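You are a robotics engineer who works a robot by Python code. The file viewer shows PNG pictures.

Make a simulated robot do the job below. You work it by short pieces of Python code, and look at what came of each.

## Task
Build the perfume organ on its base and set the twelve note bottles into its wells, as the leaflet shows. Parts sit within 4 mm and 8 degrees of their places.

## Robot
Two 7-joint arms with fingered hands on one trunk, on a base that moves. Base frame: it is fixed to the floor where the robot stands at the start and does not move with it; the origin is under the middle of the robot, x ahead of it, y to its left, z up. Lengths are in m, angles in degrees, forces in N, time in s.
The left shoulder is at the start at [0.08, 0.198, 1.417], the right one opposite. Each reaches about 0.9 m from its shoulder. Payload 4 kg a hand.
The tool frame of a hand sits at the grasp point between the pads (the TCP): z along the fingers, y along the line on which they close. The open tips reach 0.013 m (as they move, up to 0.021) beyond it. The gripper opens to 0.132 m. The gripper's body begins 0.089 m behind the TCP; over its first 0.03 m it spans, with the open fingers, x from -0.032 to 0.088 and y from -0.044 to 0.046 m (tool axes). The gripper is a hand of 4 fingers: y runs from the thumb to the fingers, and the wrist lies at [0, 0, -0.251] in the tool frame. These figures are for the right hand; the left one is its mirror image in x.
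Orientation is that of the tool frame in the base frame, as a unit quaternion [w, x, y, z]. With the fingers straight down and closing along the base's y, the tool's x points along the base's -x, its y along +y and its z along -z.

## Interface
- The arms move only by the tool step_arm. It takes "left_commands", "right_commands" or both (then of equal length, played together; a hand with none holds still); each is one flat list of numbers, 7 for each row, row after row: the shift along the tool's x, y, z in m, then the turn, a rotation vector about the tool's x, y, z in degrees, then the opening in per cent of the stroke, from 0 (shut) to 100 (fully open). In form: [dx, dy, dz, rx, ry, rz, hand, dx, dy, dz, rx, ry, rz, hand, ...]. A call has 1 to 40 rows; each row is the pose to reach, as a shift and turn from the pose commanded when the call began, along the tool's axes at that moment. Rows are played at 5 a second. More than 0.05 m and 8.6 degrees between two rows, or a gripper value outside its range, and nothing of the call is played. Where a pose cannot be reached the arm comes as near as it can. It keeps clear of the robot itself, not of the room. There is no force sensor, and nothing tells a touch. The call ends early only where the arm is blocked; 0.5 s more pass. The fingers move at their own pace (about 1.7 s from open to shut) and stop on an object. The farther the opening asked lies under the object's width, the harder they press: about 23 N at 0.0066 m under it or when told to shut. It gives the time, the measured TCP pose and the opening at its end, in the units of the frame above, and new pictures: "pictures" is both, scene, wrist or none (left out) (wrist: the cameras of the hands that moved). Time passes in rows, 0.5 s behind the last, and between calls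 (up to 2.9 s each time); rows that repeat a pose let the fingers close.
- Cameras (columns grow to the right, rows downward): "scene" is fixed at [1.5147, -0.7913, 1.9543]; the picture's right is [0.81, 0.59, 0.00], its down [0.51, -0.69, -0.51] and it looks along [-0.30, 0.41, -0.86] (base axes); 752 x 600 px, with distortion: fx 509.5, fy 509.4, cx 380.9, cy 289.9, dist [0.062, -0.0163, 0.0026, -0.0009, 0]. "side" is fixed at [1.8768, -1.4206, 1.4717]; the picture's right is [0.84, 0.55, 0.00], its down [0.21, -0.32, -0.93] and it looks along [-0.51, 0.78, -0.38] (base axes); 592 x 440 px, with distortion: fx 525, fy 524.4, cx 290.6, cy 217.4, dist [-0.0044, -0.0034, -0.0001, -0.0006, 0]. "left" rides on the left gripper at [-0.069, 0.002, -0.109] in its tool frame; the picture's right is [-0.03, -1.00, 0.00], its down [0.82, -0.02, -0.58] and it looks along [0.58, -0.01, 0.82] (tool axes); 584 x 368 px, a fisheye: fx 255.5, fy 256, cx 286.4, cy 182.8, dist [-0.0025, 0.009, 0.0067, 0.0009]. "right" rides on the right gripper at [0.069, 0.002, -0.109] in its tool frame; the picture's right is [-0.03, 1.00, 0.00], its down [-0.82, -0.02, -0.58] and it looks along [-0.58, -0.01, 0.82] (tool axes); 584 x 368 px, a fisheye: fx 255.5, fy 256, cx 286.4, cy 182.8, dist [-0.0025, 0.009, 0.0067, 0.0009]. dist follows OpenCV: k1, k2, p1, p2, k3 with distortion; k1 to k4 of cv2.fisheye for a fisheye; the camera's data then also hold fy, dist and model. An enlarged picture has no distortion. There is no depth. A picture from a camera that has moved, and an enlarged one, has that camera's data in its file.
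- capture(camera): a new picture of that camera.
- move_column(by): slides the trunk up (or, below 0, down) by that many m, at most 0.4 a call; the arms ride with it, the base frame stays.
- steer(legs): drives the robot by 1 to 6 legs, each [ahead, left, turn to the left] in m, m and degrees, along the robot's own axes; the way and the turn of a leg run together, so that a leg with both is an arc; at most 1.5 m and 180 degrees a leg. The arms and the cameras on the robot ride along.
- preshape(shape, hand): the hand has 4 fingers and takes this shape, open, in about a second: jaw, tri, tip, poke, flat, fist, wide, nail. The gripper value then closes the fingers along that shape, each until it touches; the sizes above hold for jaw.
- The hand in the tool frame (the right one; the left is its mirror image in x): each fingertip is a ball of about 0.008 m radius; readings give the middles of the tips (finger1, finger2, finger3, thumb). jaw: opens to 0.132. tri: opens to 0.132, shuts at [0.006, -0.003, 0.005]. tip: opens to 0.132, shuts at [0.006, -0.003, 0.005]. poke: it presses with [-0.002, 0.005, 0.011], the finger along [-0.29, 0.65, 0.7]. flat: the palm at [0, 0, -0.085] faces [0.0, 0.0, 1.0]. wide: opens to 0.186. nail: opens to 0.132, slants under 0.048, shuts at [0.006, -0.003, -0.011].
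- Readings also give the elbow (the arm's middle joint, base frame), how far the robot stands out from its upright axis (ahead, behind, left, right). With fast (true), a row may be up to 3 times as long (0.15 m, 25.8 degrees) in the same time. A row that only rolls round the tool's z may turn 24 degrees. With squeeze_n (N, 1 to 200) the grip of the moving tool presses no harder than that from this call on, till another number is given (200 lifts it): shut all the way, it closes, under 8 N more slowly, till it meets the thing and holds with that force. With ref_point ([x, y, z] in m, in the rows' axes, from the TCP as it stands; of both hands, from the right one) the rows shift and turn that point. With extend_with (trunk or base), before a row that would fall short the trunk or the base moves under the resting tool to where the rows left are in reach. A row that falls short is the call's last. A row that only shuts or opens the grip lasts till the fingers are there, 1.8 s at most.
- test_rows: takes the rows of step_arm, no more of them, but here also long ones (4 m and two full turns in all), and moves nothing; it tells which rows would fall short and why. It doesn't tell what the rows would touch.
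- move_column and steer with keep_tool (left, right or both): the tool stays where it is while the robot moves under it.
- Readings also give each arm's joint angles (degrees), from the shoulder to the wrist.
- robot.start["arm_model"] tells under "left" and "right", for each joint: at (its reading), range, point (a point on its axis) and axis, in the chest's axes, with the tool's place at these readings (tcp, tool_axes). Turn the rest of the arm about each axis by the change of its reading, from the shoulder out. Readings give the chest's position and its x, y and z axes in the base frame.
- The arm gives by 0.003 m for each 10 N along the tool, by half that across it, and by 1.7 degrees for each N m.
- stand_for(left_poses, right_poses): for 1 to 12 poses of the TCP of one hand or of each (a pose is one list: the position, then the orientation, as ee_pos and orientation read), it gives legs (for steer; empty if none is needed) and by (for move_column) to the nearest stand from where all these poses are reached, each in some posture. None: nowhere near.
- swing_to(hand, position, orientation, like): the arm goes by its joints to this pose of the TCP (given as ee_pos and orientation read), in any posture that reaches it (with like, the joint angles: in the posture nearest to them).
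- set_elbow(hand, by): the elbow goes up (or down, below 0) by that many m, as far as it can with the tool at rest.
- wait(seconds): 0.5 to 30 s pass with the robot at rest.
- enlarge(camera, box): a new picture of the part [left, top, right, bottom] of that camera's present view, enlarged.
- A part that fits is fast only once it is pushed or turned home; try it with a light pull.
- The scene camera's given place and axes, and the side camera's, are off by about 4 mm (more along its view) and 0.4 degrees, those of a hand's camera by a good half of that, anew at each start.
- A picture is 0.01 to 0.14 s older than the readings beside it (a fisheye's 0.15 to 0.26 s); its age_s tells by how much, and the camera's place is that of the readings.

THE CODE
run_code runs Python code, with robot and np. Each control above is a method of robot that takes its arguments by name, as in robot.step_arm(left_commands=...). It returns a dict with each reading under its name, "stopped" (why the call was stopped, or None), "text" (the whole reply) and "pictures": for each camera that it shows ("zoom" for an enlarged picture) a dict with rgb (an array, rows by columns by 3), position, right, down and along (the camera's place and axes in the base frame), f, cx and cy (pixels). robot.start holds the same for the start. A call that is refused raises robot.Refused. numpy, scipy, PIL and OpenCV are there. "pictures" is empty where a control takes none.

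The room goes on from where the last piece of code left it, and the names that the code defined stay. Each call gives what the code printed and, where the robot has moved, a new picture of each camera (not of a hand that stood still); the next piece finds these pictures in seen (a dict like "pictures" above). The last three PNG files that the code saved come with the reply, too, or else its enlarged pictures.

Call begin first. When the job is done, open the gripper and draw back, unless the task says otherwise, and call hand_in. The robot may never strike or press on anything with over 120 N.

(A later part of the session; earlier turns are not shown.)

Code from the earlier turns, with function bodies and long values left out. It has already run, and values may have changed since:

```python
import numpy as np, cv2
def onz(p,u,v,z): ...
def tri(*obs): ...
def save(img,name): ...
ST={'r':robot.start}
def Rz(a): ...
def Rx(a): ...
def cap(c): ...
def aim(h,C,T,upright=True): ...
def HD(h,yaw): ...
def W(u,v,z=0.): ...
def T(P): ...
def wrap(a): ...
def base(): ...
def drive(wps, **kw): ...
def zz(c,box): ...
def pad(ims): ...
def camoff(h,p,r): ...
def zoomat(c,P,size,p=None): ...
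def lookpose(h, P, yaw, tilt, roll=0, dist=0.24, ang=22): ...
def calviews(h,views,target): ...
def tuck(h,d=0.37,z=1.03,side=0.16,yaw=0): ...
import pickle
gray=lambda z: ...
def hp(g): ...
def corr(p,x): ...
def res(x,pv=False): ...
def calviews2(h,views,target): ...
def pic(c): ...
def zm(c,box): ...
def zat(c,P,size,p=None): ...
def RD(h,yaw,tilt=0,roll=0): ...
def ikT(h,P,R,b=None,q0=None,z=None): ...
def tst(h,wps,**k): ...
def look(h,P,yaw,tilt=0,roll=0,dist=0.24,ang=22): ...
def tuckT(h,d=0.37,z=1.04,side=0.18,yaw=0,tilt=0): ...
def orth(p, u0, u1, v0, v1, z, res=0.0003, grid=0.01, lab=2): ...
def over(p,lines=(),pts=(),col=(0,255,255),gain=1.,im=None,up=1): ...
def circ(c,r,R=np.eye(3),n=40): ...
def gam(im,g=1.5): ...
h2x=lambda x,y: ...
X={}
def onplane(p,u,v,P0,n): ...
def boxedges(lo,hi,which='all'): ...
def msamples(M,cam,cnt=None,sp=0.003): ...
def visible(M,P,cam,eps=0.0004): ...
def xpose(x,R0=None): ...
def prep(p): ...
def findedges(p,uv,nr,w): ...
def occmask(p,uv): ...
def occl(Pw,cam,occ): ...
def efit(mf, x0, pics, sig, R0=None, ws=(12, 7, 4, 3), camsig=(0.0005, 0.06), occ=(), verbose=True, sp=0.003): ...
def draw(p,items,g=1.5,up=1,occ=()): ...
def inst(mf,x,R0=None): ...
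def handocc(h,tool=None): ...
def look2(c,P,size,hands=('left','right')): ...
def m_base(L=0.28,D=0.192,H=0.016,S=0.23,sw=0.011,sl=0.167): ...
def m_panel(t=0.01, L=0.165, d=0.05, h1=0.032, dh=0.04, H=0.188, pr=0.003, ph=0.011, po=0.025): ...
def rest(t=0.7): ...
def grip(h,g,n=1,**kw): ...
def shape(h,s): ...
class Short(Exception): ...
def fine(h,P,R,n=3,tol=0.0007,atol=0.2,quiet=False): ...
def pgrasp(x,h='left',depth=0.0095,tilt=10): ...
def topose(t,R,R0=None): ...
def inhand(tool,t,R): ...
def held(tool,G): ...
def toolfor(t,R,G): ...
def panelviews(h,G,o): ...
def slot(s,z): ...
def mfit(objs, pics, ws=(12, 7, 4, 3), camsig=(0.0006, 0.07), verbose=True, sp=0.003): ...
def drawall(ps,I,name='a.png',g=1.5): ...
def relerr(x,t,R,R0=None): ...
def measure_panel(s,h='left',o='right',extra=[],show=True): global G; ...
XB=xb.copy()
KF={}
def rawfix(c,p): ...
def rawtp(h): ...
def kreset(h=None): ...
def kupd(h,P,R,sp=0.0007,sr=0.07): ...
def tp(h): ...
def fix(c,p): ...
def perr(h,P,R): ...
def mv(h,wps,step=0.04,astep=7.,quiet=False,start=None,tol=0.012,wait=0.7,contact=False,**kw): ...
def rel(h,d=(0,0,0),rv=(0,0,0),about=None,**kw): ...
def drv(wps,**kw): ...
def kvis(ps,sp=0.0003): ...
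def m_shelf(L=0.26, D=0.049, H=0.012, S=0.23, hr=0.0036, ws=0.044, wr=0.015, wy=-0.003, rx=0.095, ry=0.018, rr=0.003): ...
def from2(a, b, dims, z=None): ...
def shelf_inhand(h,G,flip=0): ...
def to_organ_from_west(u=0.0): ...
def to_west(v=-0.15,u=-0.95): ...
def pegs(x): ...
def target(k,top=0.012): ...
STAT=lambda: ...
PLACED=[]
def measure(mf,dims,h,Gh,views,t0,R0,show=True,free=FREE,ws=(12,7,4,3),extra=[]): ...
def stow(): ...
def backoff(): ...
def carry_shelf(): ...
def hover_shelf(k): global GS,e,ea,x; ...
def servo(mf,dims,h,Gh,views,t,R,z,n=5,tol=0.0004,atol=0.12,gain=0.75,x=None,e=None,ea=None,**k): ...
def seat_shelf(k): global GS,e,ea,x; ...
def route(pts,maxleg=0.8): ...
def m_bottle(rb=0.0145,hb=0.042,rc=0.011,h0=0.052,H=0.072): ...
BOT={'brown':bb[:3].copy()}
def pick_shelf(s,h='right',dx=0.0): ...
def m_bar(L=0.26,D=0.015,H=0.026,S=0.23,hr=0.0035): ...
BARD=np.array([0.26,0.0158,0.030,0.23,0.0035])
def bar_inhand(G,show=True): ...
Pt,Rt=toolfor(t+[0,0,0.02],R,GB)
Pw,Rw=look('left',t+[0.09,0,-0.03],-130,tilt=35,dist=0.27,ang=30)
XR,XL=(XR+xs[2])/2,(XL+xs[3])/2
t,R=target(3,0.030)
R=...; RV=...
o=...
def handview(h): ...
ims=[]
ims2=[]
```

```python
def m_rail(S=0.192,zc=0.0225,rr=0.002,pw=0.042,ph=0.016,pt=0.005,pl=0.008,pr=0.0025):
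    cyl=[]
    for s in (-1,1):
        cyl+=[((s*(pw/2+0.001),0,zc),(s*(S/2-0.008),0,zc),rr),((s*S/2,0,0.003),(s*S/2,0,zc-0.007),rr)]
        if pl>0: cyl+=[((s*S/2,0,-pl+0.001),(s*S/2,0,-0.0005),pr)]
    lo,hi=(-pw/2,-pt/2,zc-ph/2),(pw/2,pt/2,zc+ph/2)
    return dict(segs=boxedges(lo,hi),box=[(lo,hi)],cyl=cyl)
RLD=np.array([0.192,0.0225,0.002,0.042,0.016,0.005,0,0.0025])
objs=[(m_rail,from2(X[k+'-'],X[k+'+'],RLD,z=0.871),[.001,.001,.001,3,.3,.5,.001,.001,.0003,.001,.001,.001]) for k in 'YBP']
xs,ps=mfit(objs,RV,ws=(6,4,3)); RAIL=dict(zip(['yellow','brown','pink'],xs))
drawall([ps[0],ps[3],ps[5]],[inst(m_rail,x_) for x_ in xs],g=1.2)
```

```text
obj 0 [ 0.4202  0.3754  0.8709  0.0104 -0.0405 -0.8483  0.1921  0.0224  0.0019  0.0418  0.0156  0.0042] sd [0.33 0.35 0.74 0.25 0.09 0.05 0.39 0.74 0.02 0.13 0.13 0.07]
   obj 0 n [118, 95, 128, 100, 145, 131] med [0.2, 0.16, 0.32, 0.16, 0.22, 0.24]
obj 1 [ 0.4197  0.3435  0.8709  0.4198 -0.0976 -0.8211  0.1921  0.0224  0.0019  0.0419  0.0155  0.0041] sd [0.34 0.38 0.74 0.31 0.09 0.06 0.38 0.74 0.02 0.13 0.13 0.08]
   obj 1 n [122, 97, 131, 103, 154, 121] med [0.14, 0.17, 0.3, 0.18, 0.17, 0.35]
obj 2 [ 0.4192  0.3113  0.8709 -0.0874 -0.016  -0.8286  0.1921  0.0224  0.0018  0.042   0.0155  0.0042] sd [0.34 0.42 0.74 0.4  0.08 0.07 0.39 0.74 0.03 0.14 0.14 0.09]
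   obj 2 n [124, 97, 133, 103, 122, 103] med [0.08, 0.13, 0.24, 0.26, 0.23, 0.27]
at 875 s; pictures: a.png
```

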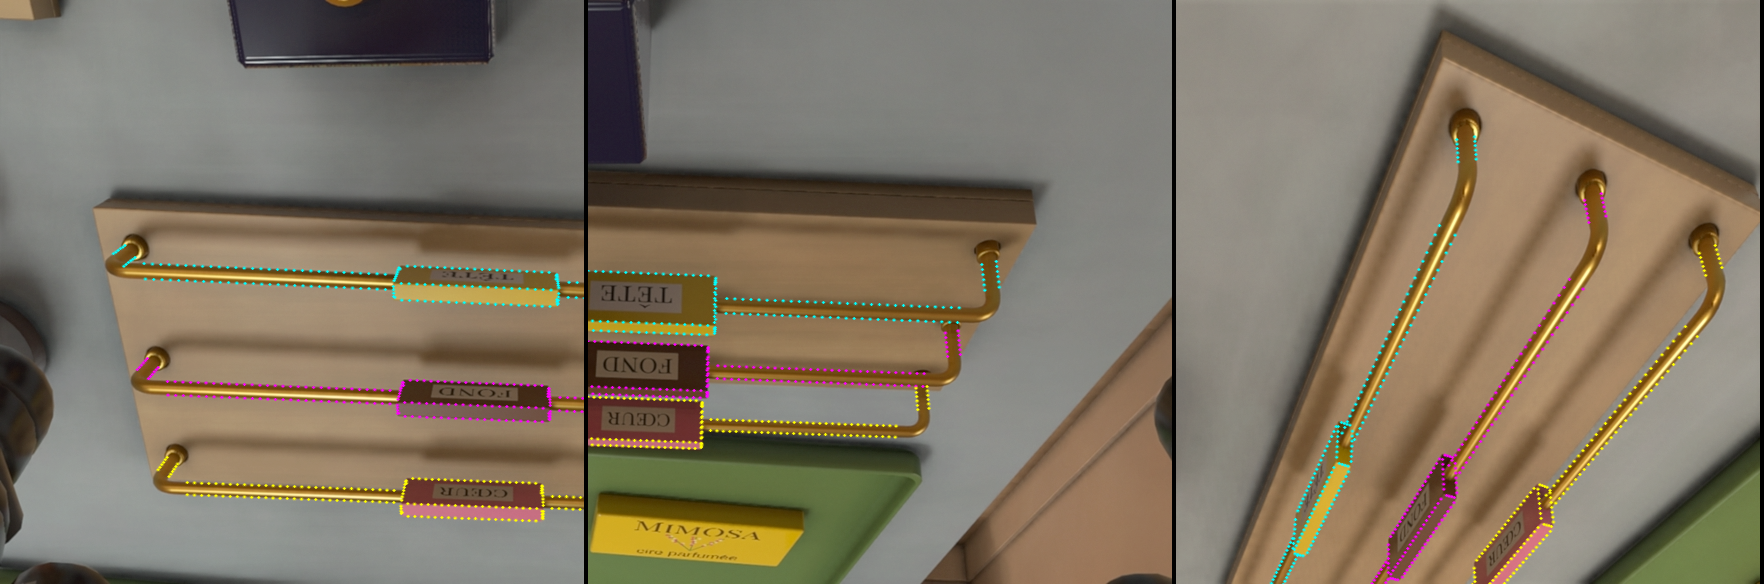

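```python
def m_rail(S=0.192,zc=0.0225,rr=0.002,pw=0.042,ph=0.016,pt=0.0042,pl=0.008,pr=0.0025,zr=0.0235):
    cyl=[]
    for s in (-1,1):
        cyl+=[((s*(pw/2+0.001),0,zr),(s*(S/2-0.008),0,zr),rr),((s*S/2,0,0.003),(s*S/2,0,zr-0.007),rr)]
        if pl>0: cyl+=[((s*S/2,0,-pl+0.001),(s*S/2,0,-0.0005),pr)]
    lo,hi=(-pw/2,-pt/2,zc-ph/2),(pw/2,pt/2,zc+ph/2)
    return dict(segs=boxedges(lo,hi),box=[(lo,hi)],cyl=cyl)
RLD=np.array([0.192,0.0224,0.0019,0.0419,0.0156,0.0042,0,0.0025,0.0235])
objs=[(m_rail,np.r_[RAIL[k][:6],RLD],[.001,.001,0,3,.3,.5,0,.001,.0003,0,.001,.001,0,0,.001]) for k in RAIL]
xs,ps=mfit(objs,RV,ws=(5,3,3)); RAIL=dict(zip(['yellow','brown','pink'],xs)); RLD=np.mean([x_[6:] for x_ in xs],0); print(RLD)
def rail_grasp(xr,roll,up=0.002):
    t,R=xpose(xr); R=Rz(xr[5]); Rg=R@Rx(-roll)@RD('left',180); return t+R@[0,0,RLD[1]+up]-Rg[:,2]*0.005,Rg
Pg,Rg=rail_grasp(RAIL['yellow'],10); print(Pg,Rg[:,2],ikT('left',Pg,Rg))
def approach_rail(k,roll):
    Pg,Rg=rail_grasp(RAIL[k],roll); t=RAIL[k][:3]
    mv('left',[(Pg+[0,0.01,0.12],RD('left',-130),9),(Pg+[0,0,0.1],Rg)],quiet=True)
    mv('left',[(Pg+[0,0,0.035],Rg)],step=0.02,wait=1.2)
    V=[look2('left',t+[0.03,-0.02,0.02],150,hands=('left',)),look2('left',t+[-0.07,0,0.02],110,hands=('left',))]
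    xs,ps=mfit([(m_rail,RAIL[j],None) for j in RAIL],V,camsig=(0.0015,0.1),ws=(12,8,4,3),verbose=False); print('pose corr',np.round((ps[0]['tool'][0]-tp('left')[0])*1000,1)); kvis(ps)
    mv('left',[(Pg+[0,0,0.016],Rg)],step=0.008)
    V=[look2('left',t+[0.03,-0.02,0.02],150,hands=('left',)),look2('left',t+[-0.07,0,0.02],110,hands=('left',))]
    xs,ps=mfit([(m_rail,RAIL[j],None) for j in RAIL],V,camsig=(0.001,0.1),ws=(8,4,3),verbose=False); print('pose corr',np.round((ps[0]['tool'][0]-tp('left')[0])*1000,1)); kvis(ps)
    mv('left',[(Pg,Rg)],step=0.004)
    save(pad([draw(look2('left',t+[0,0,0.02],150),[inst(m_rail,RAIL[j]) for j in RAIL]),gam(zat('side',Pg+[0,0,0.01],70)['rgb'])]),'a.png')
    return Pg,Rg
Pg,Rg=approach_rail('yellow',10)
```

```text
obj 0 [ 0.4201  0.3754  0.8709  0.0271 -0.034  -0.8495  0.192   0.0227  0.0019  0.0419  0.0156  0.0042  0.      0.0025  0.0227] sd [0.32 0.33 0.25 0.08 0.05 0.28 0.02 0.13 0.07 0.28]
   obj 0 n [117, 95, 128, 100, 145, 131] med [0.18, 0.14, 0.29, 0.18, 0.23, 0.25]
obj 1 [ 0.4197  0.3436  0.8709  0.4523 -0.1159 -0.8179  0.192   0.0227  0.0019  0.0419  0.0154  0.0041  0.      0.0025  0.0226] sd [0.33 0.34 0.31 0.08 0.06 0.29 0.02 0.13 0.08 0.29]
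   obj 1 n [122, 97, 131, 103, 154, 121] med [0.12, 0.12, 0.33, 0.17, 0.18, 0.35]
obj 2 [ 0.4192  0.3114  0.8709 -0.1512 -0.0096 -0.835   0.192   0.0228  0.0018  0.0419  0.0155  0.0043  0.      0.0025  0.0227] sd [0.33 0.35 0.39 0.08 0.07 0.3  0.03 0.14 0.1  0.3 ]
   obj 2 n [124, 97, 133, 103, 122, 103] med [0.14, 0.16, 0.2, 0.21, 0.21, 0.27]
[0.192  0.0227 0.0019 0.0419 0.0155 0.0042 0.     0.0025 0.0227]
[0.4201 0.3763 0.9006] [-0.0026 -0.1736 -0.9848] (array([ -7.,   8.,  38.,  45., 149.,  98., -25.]), np.float64(0.0), np.float64(0.0))
left at [0.419  0.375  0.9381] err mm [-1.1 -1.3  2.5] deg [-0.3 -0.1  0.1] w 0.0119 q [ -7.   3.  49.  43. 147. 103. -27.]
pose corr [-0.8 -0.9  0.5]
left at [0.4207 0.3776 0.9166] err mm [0.6 1.3 0. ] deg [-0.2 -0.1 -0.3] w 0.0119 q [ -6.   4.  46.  42. 149.  99. -26.]
pose corr [-0.6  0.6 -0.5]
left at [0.4207 0.3774 0.8996] err mm [ 0.5  1.2 -1. ] deg [0.3 0.3 0.2] w 0.0119 q [ -6.   6.  43.  41. 150.  96. -24.]
at 886 s; pictures: scene, left, side, a.png
```

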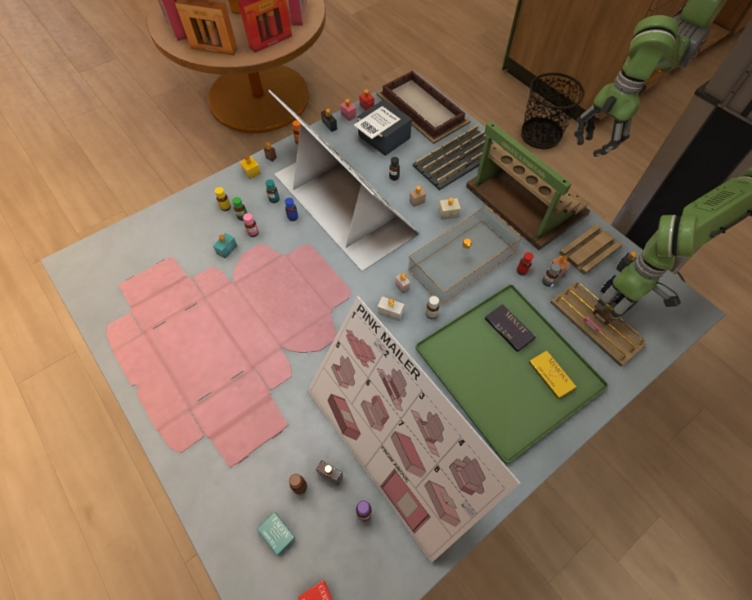

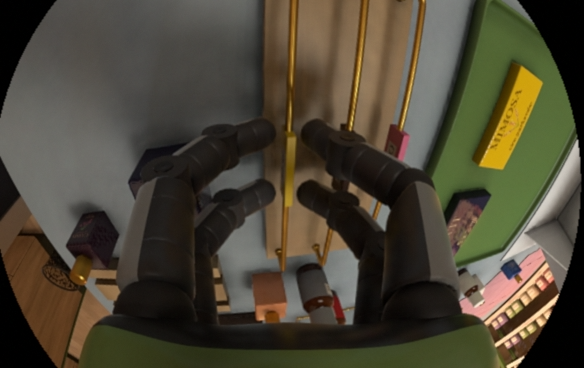

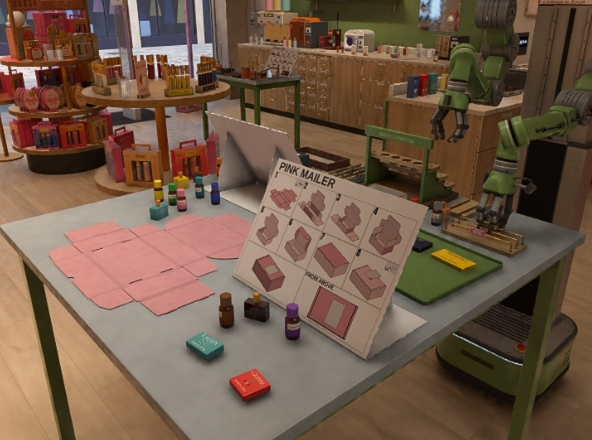

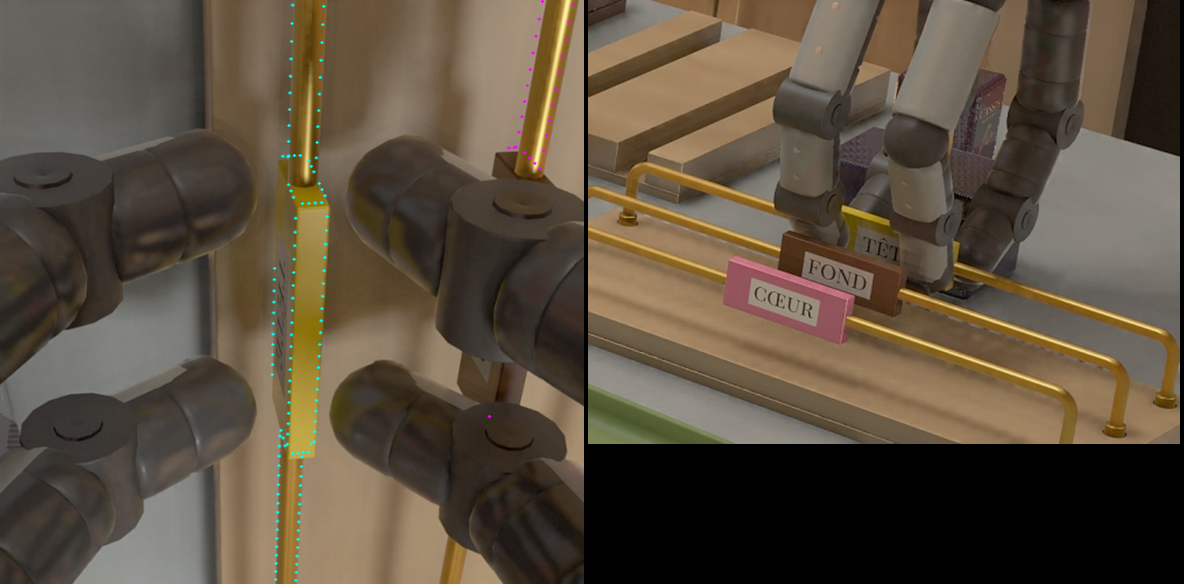

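```python
print(grip('left',0,squeeze_n=14))
GRL=inhand(tp('left'),*xpose(RAIL['yellow']))
rel('left',[0,0,0.02],step=0.003)
t,R=held(tp('left'),GRL)
V=[look2('left',t+[0.02,0,0.02],170,hands=('left',)),look2('left',t+[-0.08,0,0.01],90,hands=('left',))]
save(pad([draw(V[0],[inst(m_rail,np.r_[topose(t,R),RLD])]),draw(V[1],[inst(m_rail,np.r_[topose(t,R),RLD])]),gam(zat('side',t+[0.03,0,0.01],80)['rgb'])]),'a.png')
```

```text
(0.0014, [[-0.0178, 0.0081, 0.0051], [0.018, 0.0076, 0.0049], [0.0185, -0.0063, 0.0048], [-0.0182, -0.0076, 0.0056]])
left at [0.4204 0.3755 0.9182] err mm [ 0.2 -1.  -2.2] deg [0.1 0.1 0. ] w 0.0014 q [ -6.   5.  46.  42. 149. 100. -26.]
at 891 s; pictures: scene, left, side, a.png
```

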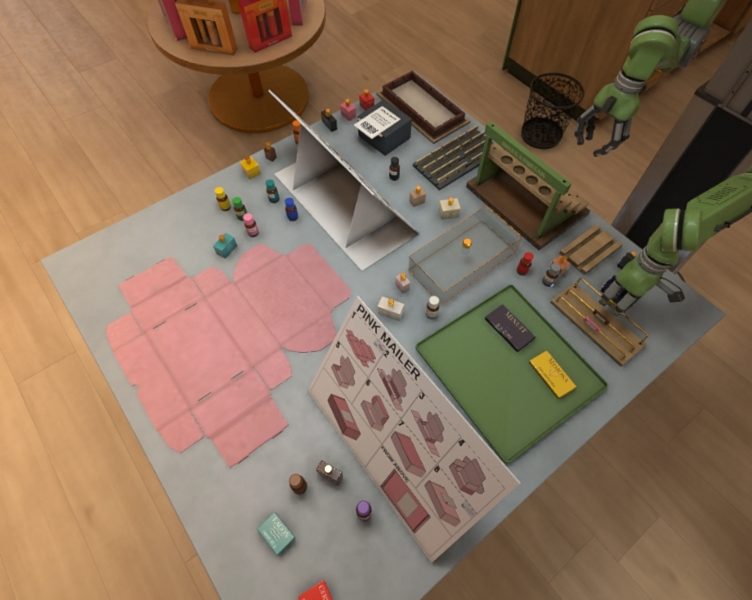

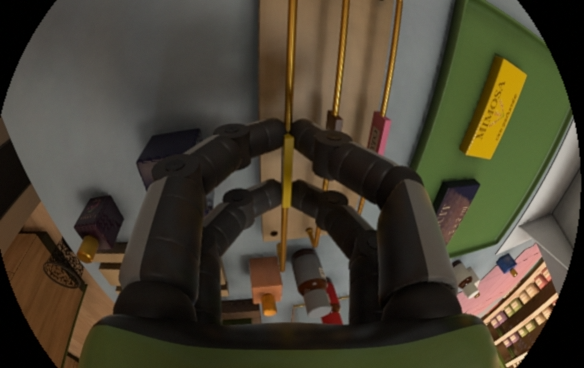

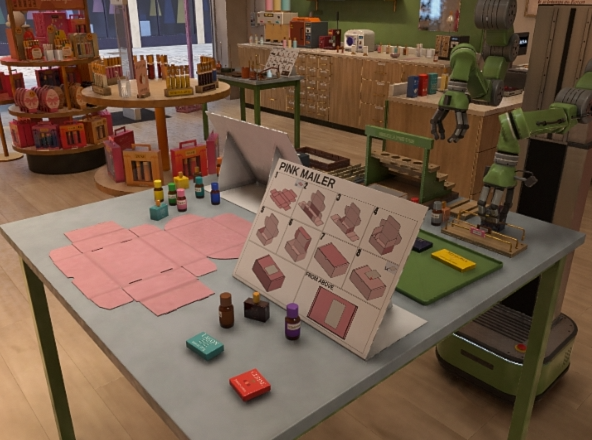

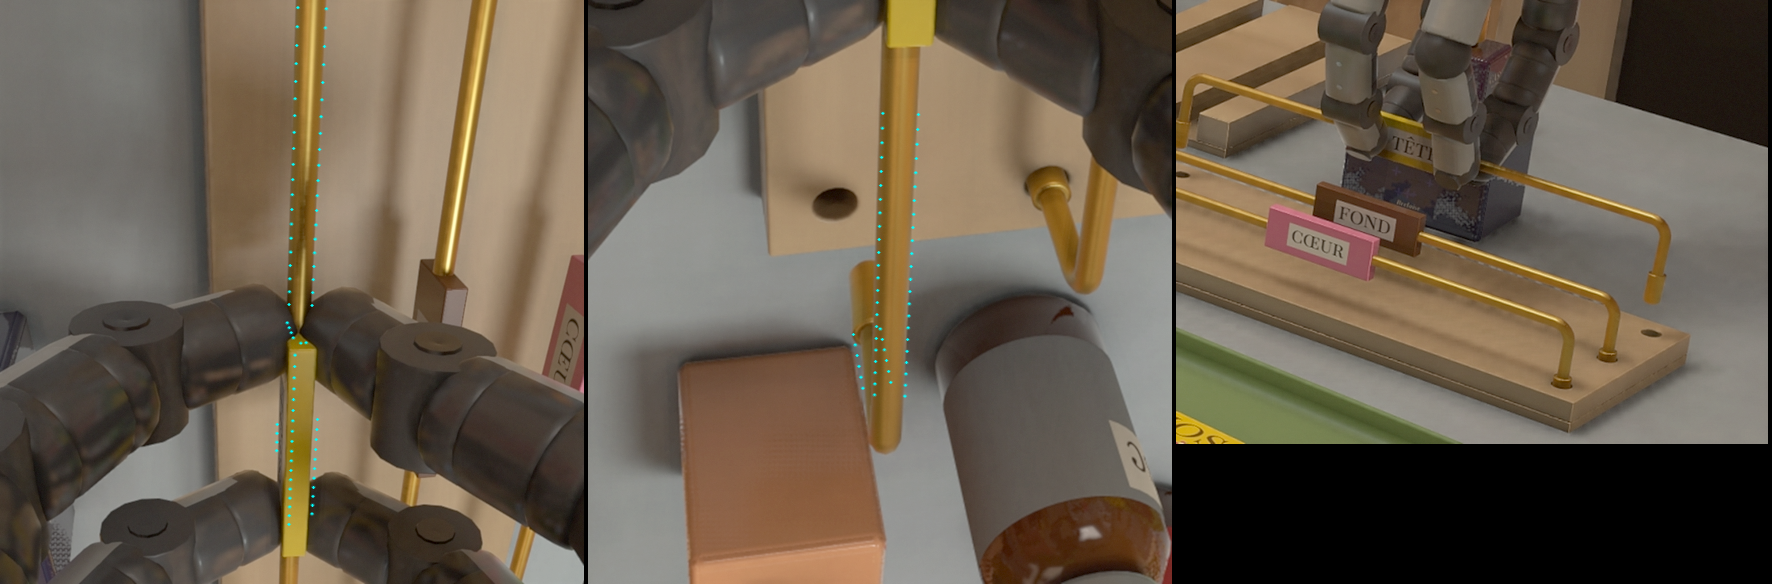

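```python
RLD[6]=0.008
def railtarget(k):
    t,R=xpose(PLACED[k][1]); return t+R@[0,0.018,0],Rz(PLACED[k][1][5])
def rail_own(G,show=True):
    t,R=held(tp('left'),G); V=[look2('left',t+R@[0.02,0,0.02],170,hands=('left',)),look2('left',t+R@[-0.08,0,0.01],90,hands=('left',))]
    xs,ps=mfit([(m_rail,np.r_[topose(t,R),RLD],[.001,.001,.001,4,1,1])],V,camsig=(0.00001,0.001),ws=(12,8,5,3))
    if show: drawall(ps,[inst(m_rail,xs[0])],g=1.3)
    return inhand(ps[0]['tool'],*xpose(xs[0]))
GRL=rail_own(GRL,False)
P,R=tp('left'); mv('left',[(P+[0,0,0.08],R),([0.42,0.58,1.06],R)],step=0.02,quiet=True)
mv('right',[([0.08,0.64,1.05],RD('right',-60,25))],quiet=True)
drv([(-0.02,0.98,-90)])
GRL=rail_own(GRL,False)
t,R=railtarget(2); print(t)
Pt,Rt=toolfor(t+[0,0.025,0.022],Rx(-3)@R,GRL); print(Pt,Rt[:,2])
mv('left',[(Pt+[0,0.03,0.01],Rt),(Pt,Rt)],step=0.02)
Pw,Rw=look('right',t+[-0.04,0,0.01],-55,tilt=35,dist=0.27,ang=27); print(Pw,ikT('right',Pw,Rw)); print(tst('right',[(Pw,Rw)]))
```

```text
obj 0 [ 0.4204  0.3739  0.8912 -4.1088  0.417  -0.9517] sd [0.57 0.16 0.78 0.37 0.59 0.09]
   obj 0 n [55, 48] med [0.36, 0.83]
STOPPED: stopped in row 5 (right hand): the arm was blocked (arm near the robot's body); the commanded pose is now the measured one
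Traceback (most recent call last):
  File "code85", line 12, in <module>
    mv('right',[([0.08,0.64,1.05],RD('right',-60,25))],quiet=True)
    ~~^^^^^^^^^^^^^^^^^^^^^^^^^^^^^^^^^^^^^^^^^^^^^^^^^^^^^^^^^^^^
Short: time: 897.0
left_ee_pos: [1.6617, 0.1837, 1.0603]
left_orientation: [-0.014, 0.136, 0.987, -0.084]
left_grip_width: 0.0014
left_shape: jaw
left_fingertips: [[-0.0178, 0.0081, 0.0051], [0.018, 0.0076, 0.0049], [0.0185, -0.0063, 0.0048], [-0.0182, -0.0076, 0.0056]]
left_joint angles: [-10.7, -55.3, 89.2, 83.2, 126.9, 136.8, -42.5]
left_elbow: [1.7986, 0.4849, 1.2011]
right_ee_pos: [1.3621, 0.312, 1.0509]
right_orientation: [0.12, 0.693, 0.704, -0.103]
right_grip_width: 0.0319
right_shape: jaw
right_fingertips: [[0.0179, 0.0236, 0.0054], [-0.0177, 0.0242, 0.0062], [-0.0182, -0.024, 0.0047], [0.0181, -0.0244, 0.0059]]
right_joint angles: [2.2, -45.8, 49.2, 123.9, 131.1, 142.6, 19.8]
right_elbow: [1.4297, 0.6449, 1.1339]
right joints allow a turn about the tool's z of: [170.0, -200.0]
trunk travel left (down, up): [-0.826, 0.014]
robot x, y, heading: [1.6214, 0.5974, -104.6]
stands out: [0.439, 0.275, 0.285, 0.275]
chest position: [1.6211, 0.5979, 1.4174]
chest axes: [[-0.2529, -0.9675, -0.0012], [0.9675, -0.2529, 0.0001], [-0.0004, -0.0012, 1.0]]
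stopped in row 5 (right hand): the arm was blocked (arm near the robot's body); the commanded pose is now the measured one
at 898 s; pictures: scene, right, left, side, 2089_zoom.png, 2091_zoom.png
```

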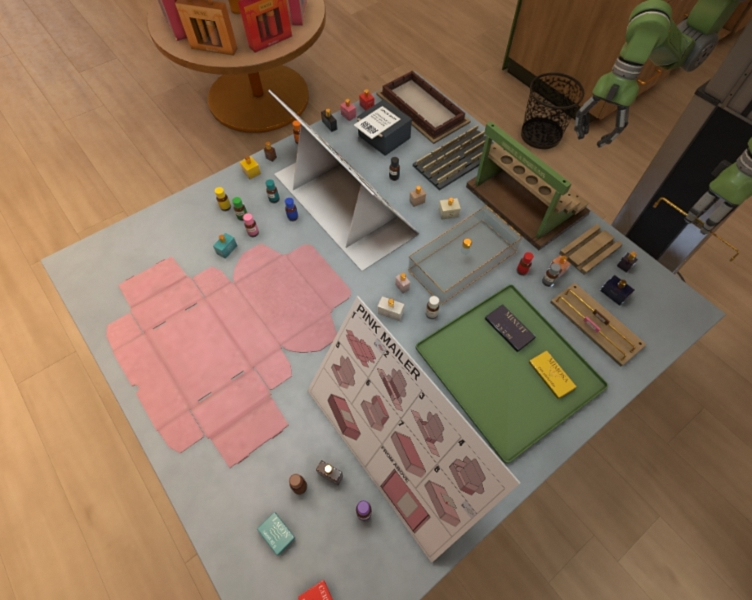

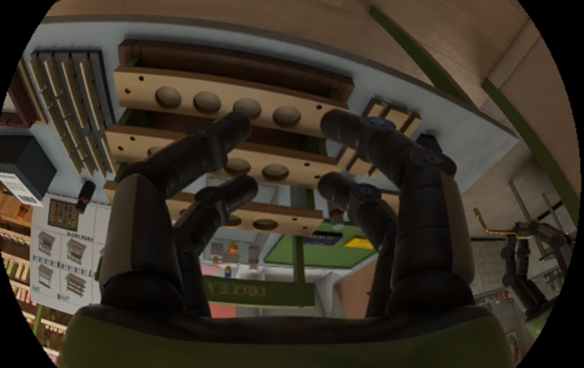

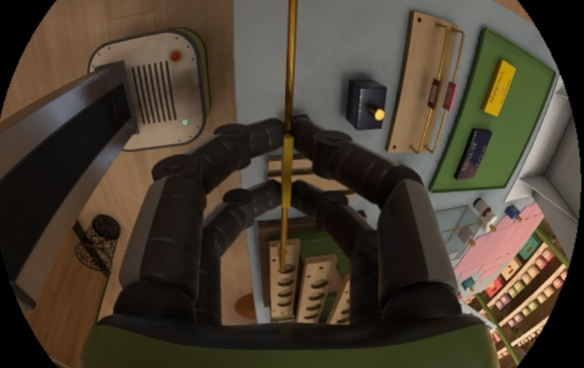

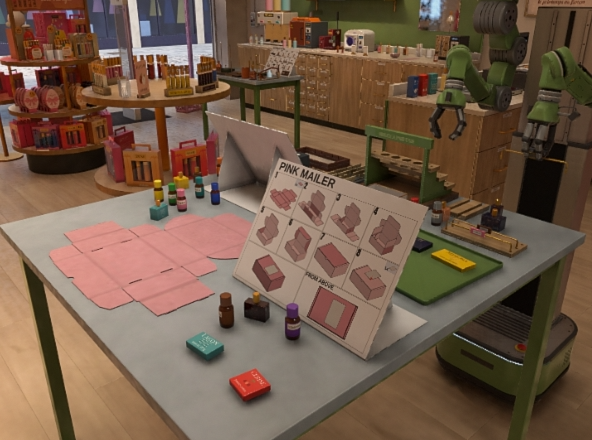

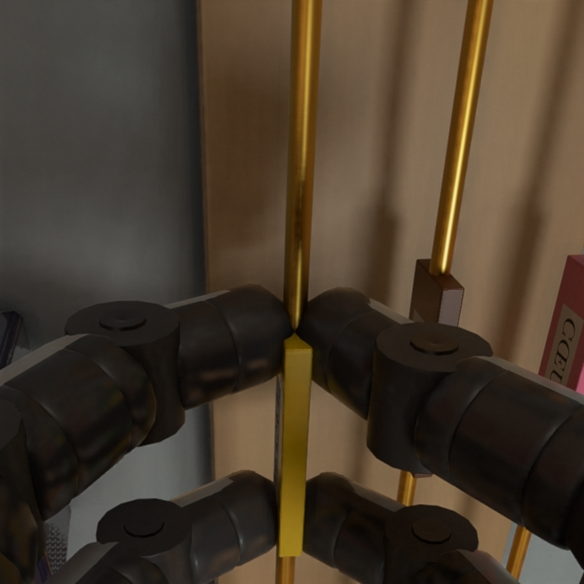

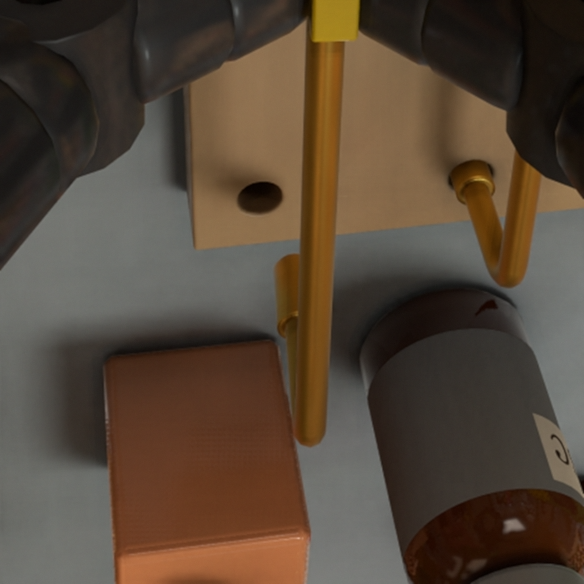

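```python
kreset()
drv([(-0.02,1.0,-90)])
GRL=rail_own(GRL,False)
t,R=railtarget(2); print(t)
Pt,Rt=toolfor(t+[0,0.025,0.022],Rx(-3)@R,GRL); print(Pt,Rt[:,2])
mv('left',[(Pt+[0,0.03,0.01],Rt),(Pt,Rt)],step=0.02)
Pw,Rw=look('right',t+[-0.04,0,0.01],-55,tilt=35,dist=0.27,ang=27); print(Pw,ikT('right',Pw,Rw)); print(tst('right',[(Pw,Rw)]))
```

```text
obj 0 [ 0.1335  0.6111  1.0328 -5.1164  0.1831 -0.8217] sd [0.57 0.16 0.77 0.34 0.55 0.08]
   obj 0 n [56, 49] med [0.37, 0.57]
[0.0517 0.4717 0.9924]
[0.0519 0.4982 1.0423] [-0.0037 -0.1335 -0.991 ]
left at [0.0526 0.4974 1.043 ] err mm [ 0.6 -0.8  0.7] deg [-0.  -0.   0.1] w 0.0014 q [-19. -15.  76.  53. 127. 136. -34.]
[-0.0596  0.5707  1.0785] (array([-15., -29.,  41., 119., 149., 121.,  34.]), np.float64(0.0), np.float64(0.0))
every row is in reach
at 905 s; pictures: scene, right, left, side, 2108_zoom.png, 2110_zoom.png
```

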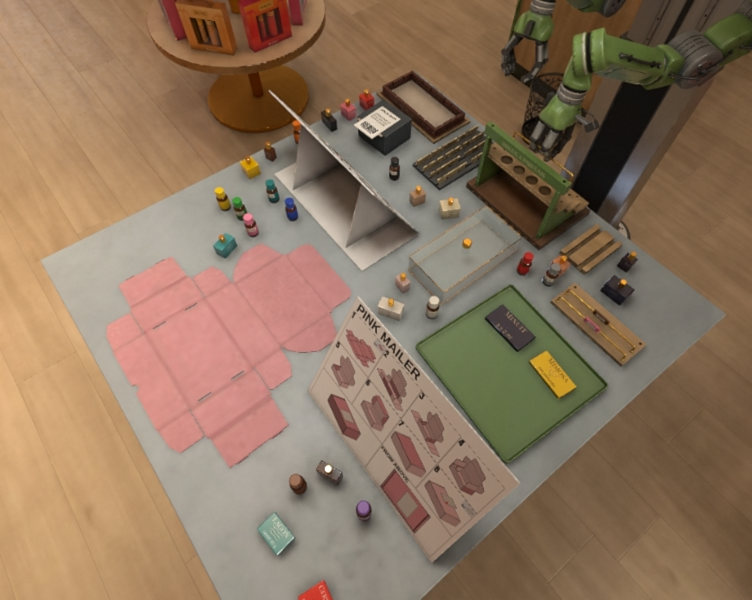

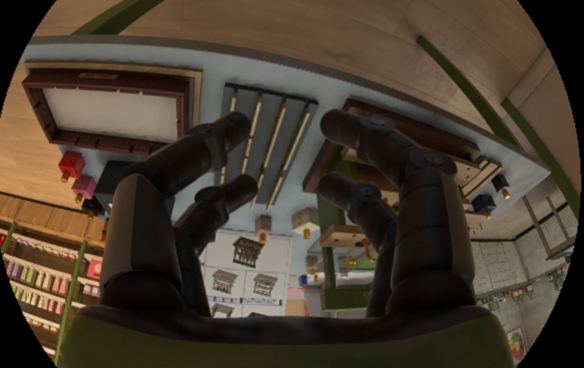

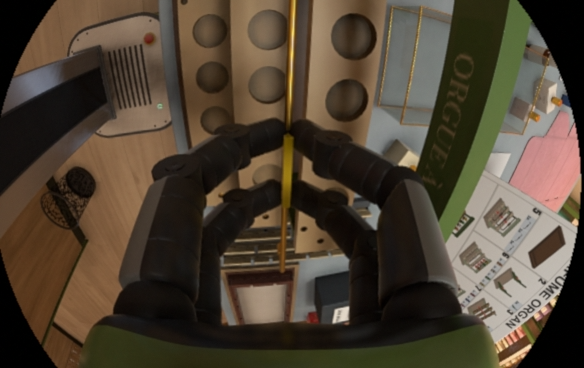

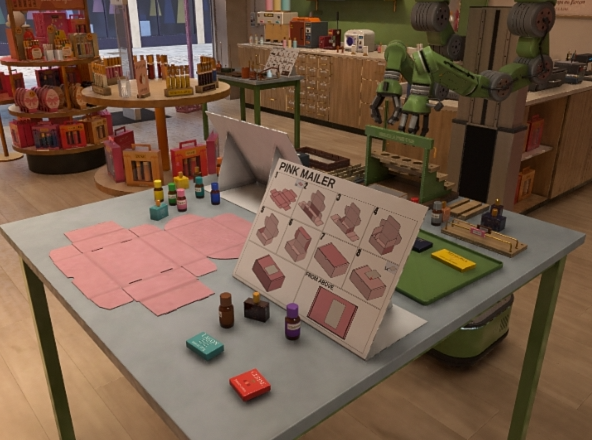

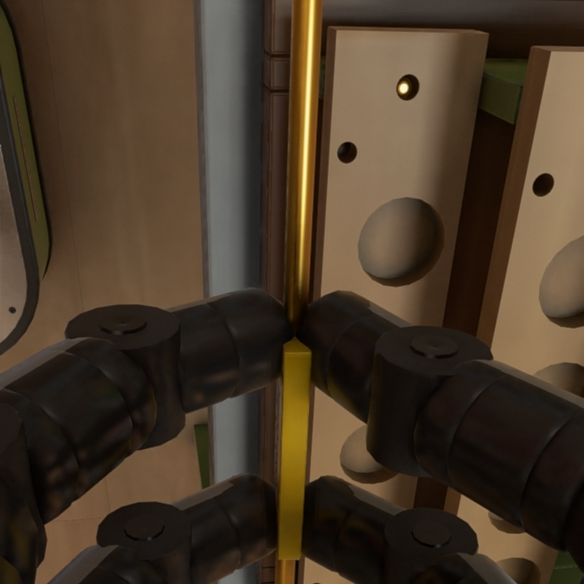

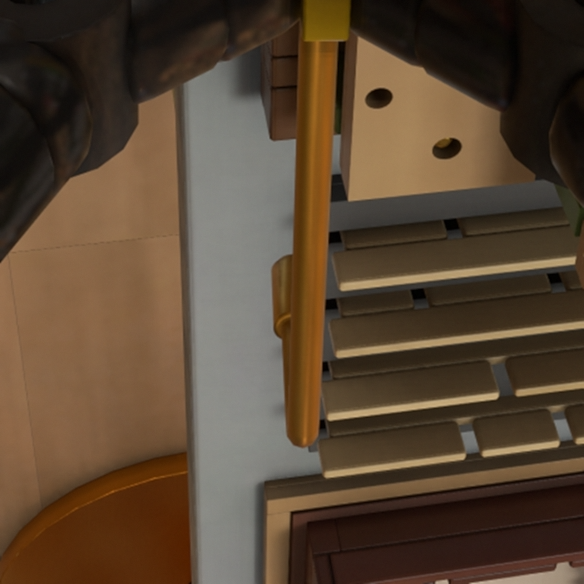

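```python
Pw,Rw=look('right',t+[-0.04,0,0.01],-55,tilt=35,dist=0.28,ang=27); Pw+=[-0.01,0,0]
mv('right',[(Pw+[-0.05,0.01,0],Rw,100),(Pw,Rw)],step=0.02)
tr,Rr=held(tp('left'),GRL)
V=[look2('right',tr+Rr@[-0.085,-0.01,0.0],70),look2('right',tr+Rr@[0.085,-0.01,0.0],60),look2('right',tr+Rr@[0,-0.02,0.0],140),look2('left',tr+Rr@[0.02,-0.02,0.02],170),look2('left',tr+Rr@[-0.08,-0.01,0.0],90)]
xs,ps=mfit([(m_rail,np.r_[topose(tr,Rr),RLD],[.002,.002,.002,3,1,1,0,0,0,0,0,0,0,.0003])]+STAT(),V,verbose=False); print(xs[0])
drawall(ps,[inst(m_rail,xs[0])]+[inst(o[0],o[1]) for o in STAT()])
```

```text
right at [-0.0752  0.581   1.0843] err mm [-0.5  3.1  1.1] deg [ 0.3 -0.1  0. ] w 0.1309 q [-13. -29.  39. 124. 149. 125.  30.]
[ 0.0514  0.4954  1.0152 -4.031  -0.1212 -1.0877  0.192   0.0227  0.0019  0.0419  0.0155  0.0042  0.008   0.0028  0.0227]
at 908 s; pictures: scene, right, side, a.png, b.png
```

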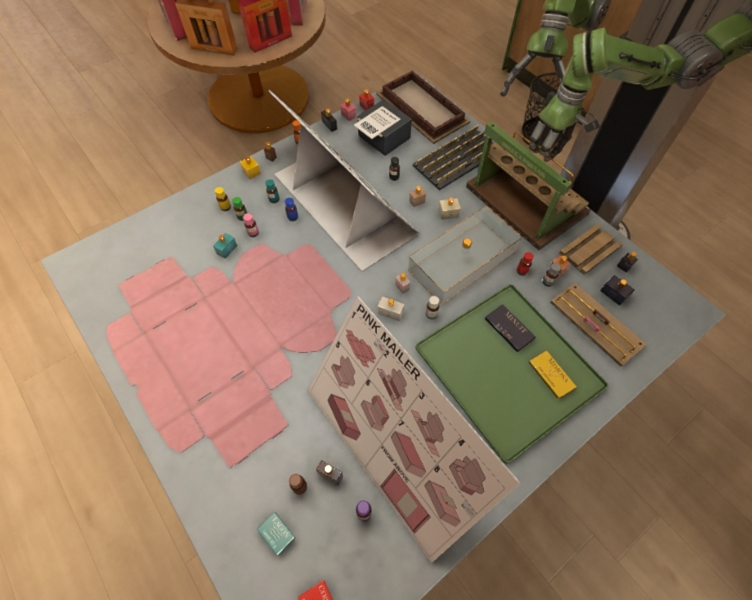

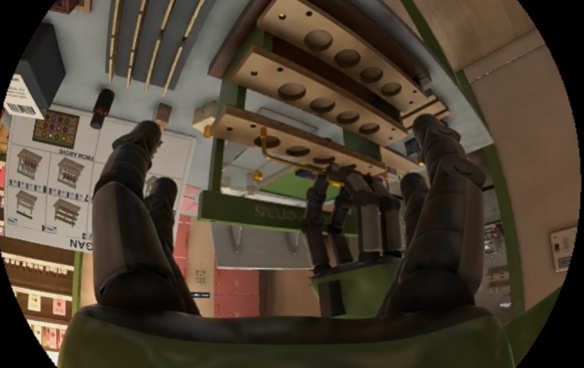

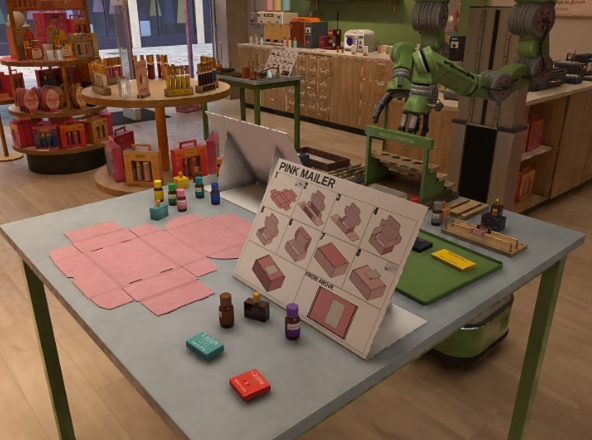

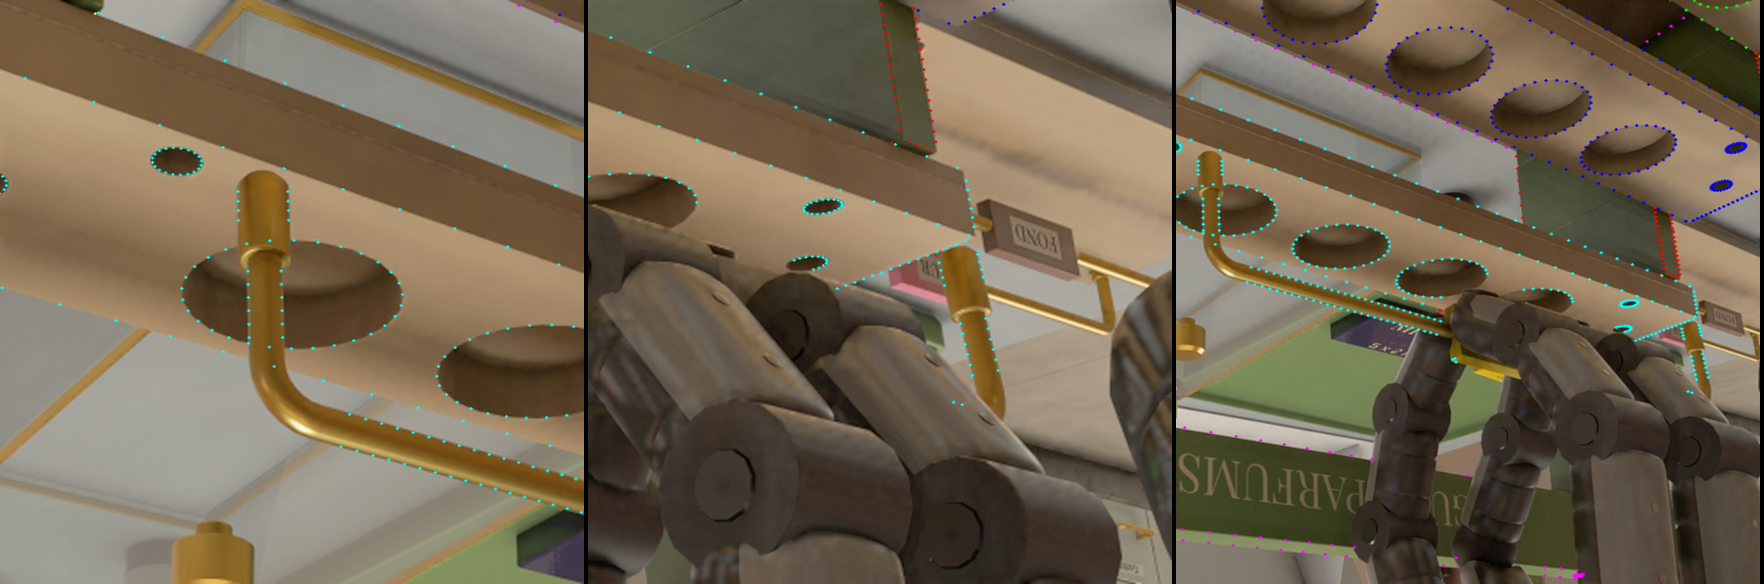

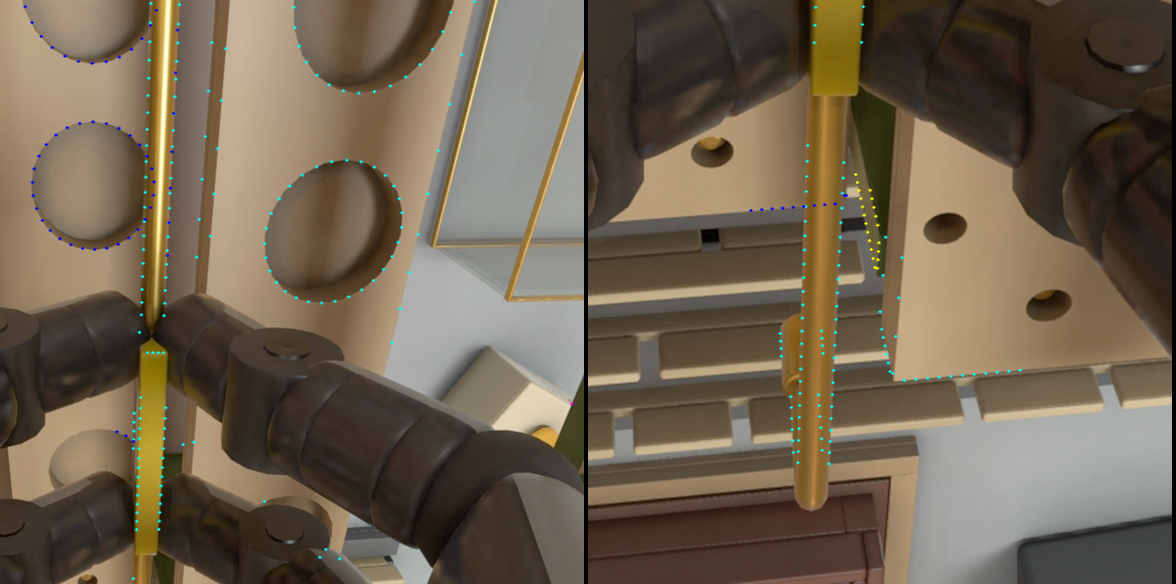

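```python
def m_rail(S=0.192,zc=0.0225,rr=0.002,pw=0.042,ph=0.016,pt=0.0042,pl=0.008,pr=0.0027,zr=0.0235):
    cyl=[];vc=[];ci=[]
    for s in (-1,1):
        cyl+=[((s*(pw/2+0.001),0,zr),(s*(S/2-0.008),0,zr),rr),((s*S/2,0,0.003),(s*S/2,0,zr-0.007),rr)]
        if pl>0:
            cyl+=[((s*S/2,0,-pl+0.0005),(s*S/2,0,0.002),pr)]; vc+=[((s*S/2,0),pr,-pl,0.002),((s*S/2,0),rr,0,zr-0.005)]
    lo,hi=(-pw/2,-pt/2,zc-ph/2),(pw/2,pt/2,zc+ph/2)
    return dict(segs=boxedges(lo,hi),box=[(lo,hi),((-S/2,-rr*.9,zr-rr*.9),(S/2,rr*.9,zr+rr*.9))],cyl=cyl,vcyl=vc)
RLD[7]=0.0027
def rail_measure(k,show=True):
    global GRL
    t,R=railtarget(k); tr,Rr=held(tp('left'),GRL)
    V=[look2('right',t+R@[-0.09,0,0.012],60),look2('right',t+R@[0.09,0,0.01],50),look2('left',t+R@[-0.085,0,0.01],80),look2('right',t+R@[0,0,0.02],140),look2('left',t+R@[0.02,0,0.02],170)]
    for p in V[1:2]: p['occ']=[]
    xs,ps=mfit([(m_rail,np.r_[topose(tr,Rr),RLD],[.002,.002,.002,3,1,1]),(m_shelf,PLACED[k][1],None)],V,verbose=False,camsig=(0.001,0.12),ws=(14,8,5,3),sp=0.002); x=xs[0]
    kvis(ps); GRL=inhand(ps[2]['tool'] if KF['left']['free'] else tp('left'),*xpose(x))
    tt,RR=xpose(x); tips=np.array([tt+RR@[s*0.096,0,-0.008]-(t+R@[s*0.096,0,0]) for s in (-1,1)])
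    ea=relerr(x,t,R)[1]; print('pin tips mm',np.round(tips*1000,1).tolist(),'deg',np.round(ea,1))
    if show: save(pad([draw(p,[inst(m_rail,x),inst(m_shelf,PLACED[k][1])]) for p in ps[:3]]),'a.png')
    return x,tips,ea
def rail_corr(x,tips,z,gain=1.,roll=0,contact=False,dz=None):
    c=tips.mean(0); d=tips[1]-tips[0]; tt,RR=xpose(x)
    rv=np.array([roll,np.degrees(d[2]/0.192)*gain,-np.degrees(d[1]/0.192)*gain])
    rel('left',np.r_[-c[:2]*gain,(z-c[2]) if dz is None else dz],rv,about=tt+RR@[0,0,-0.008],step=0.002,quiet=True,contact=contact)
GRL=inhand(ps[3]['tool'],*xpose(xs[0])); kvis(ps)
x,tips,ea=rail_measure(2,False)
rail_corr(x,tips-[0,0.004,0],0.004)
x,tips,ea=rail_measure(2)
save(pad([gam(zat('scene',t+[0,-0.02,0.06],70)['rgb']),gam(zat('right',t+[0,-0.03,0.06],120)['rgb'][::-1,::-1])]),'b.png'); print(tp('left')[1][:,2])
```

```text
pin tips mm [[-0.2, 23.5, 14.8], [-0.2, 23.1, 15.4]] deg [-4.1 -0.1 -0.1]
pin tips mm [[1.6, 4.8, 4.7], [1.6, 4.4, 4.8]] deg [-4.4  0.  -0.1]
[-0.0029 -0.1347 -0.9909]
at 912 s; pictures: scene, left, side, a.png, b.png
```

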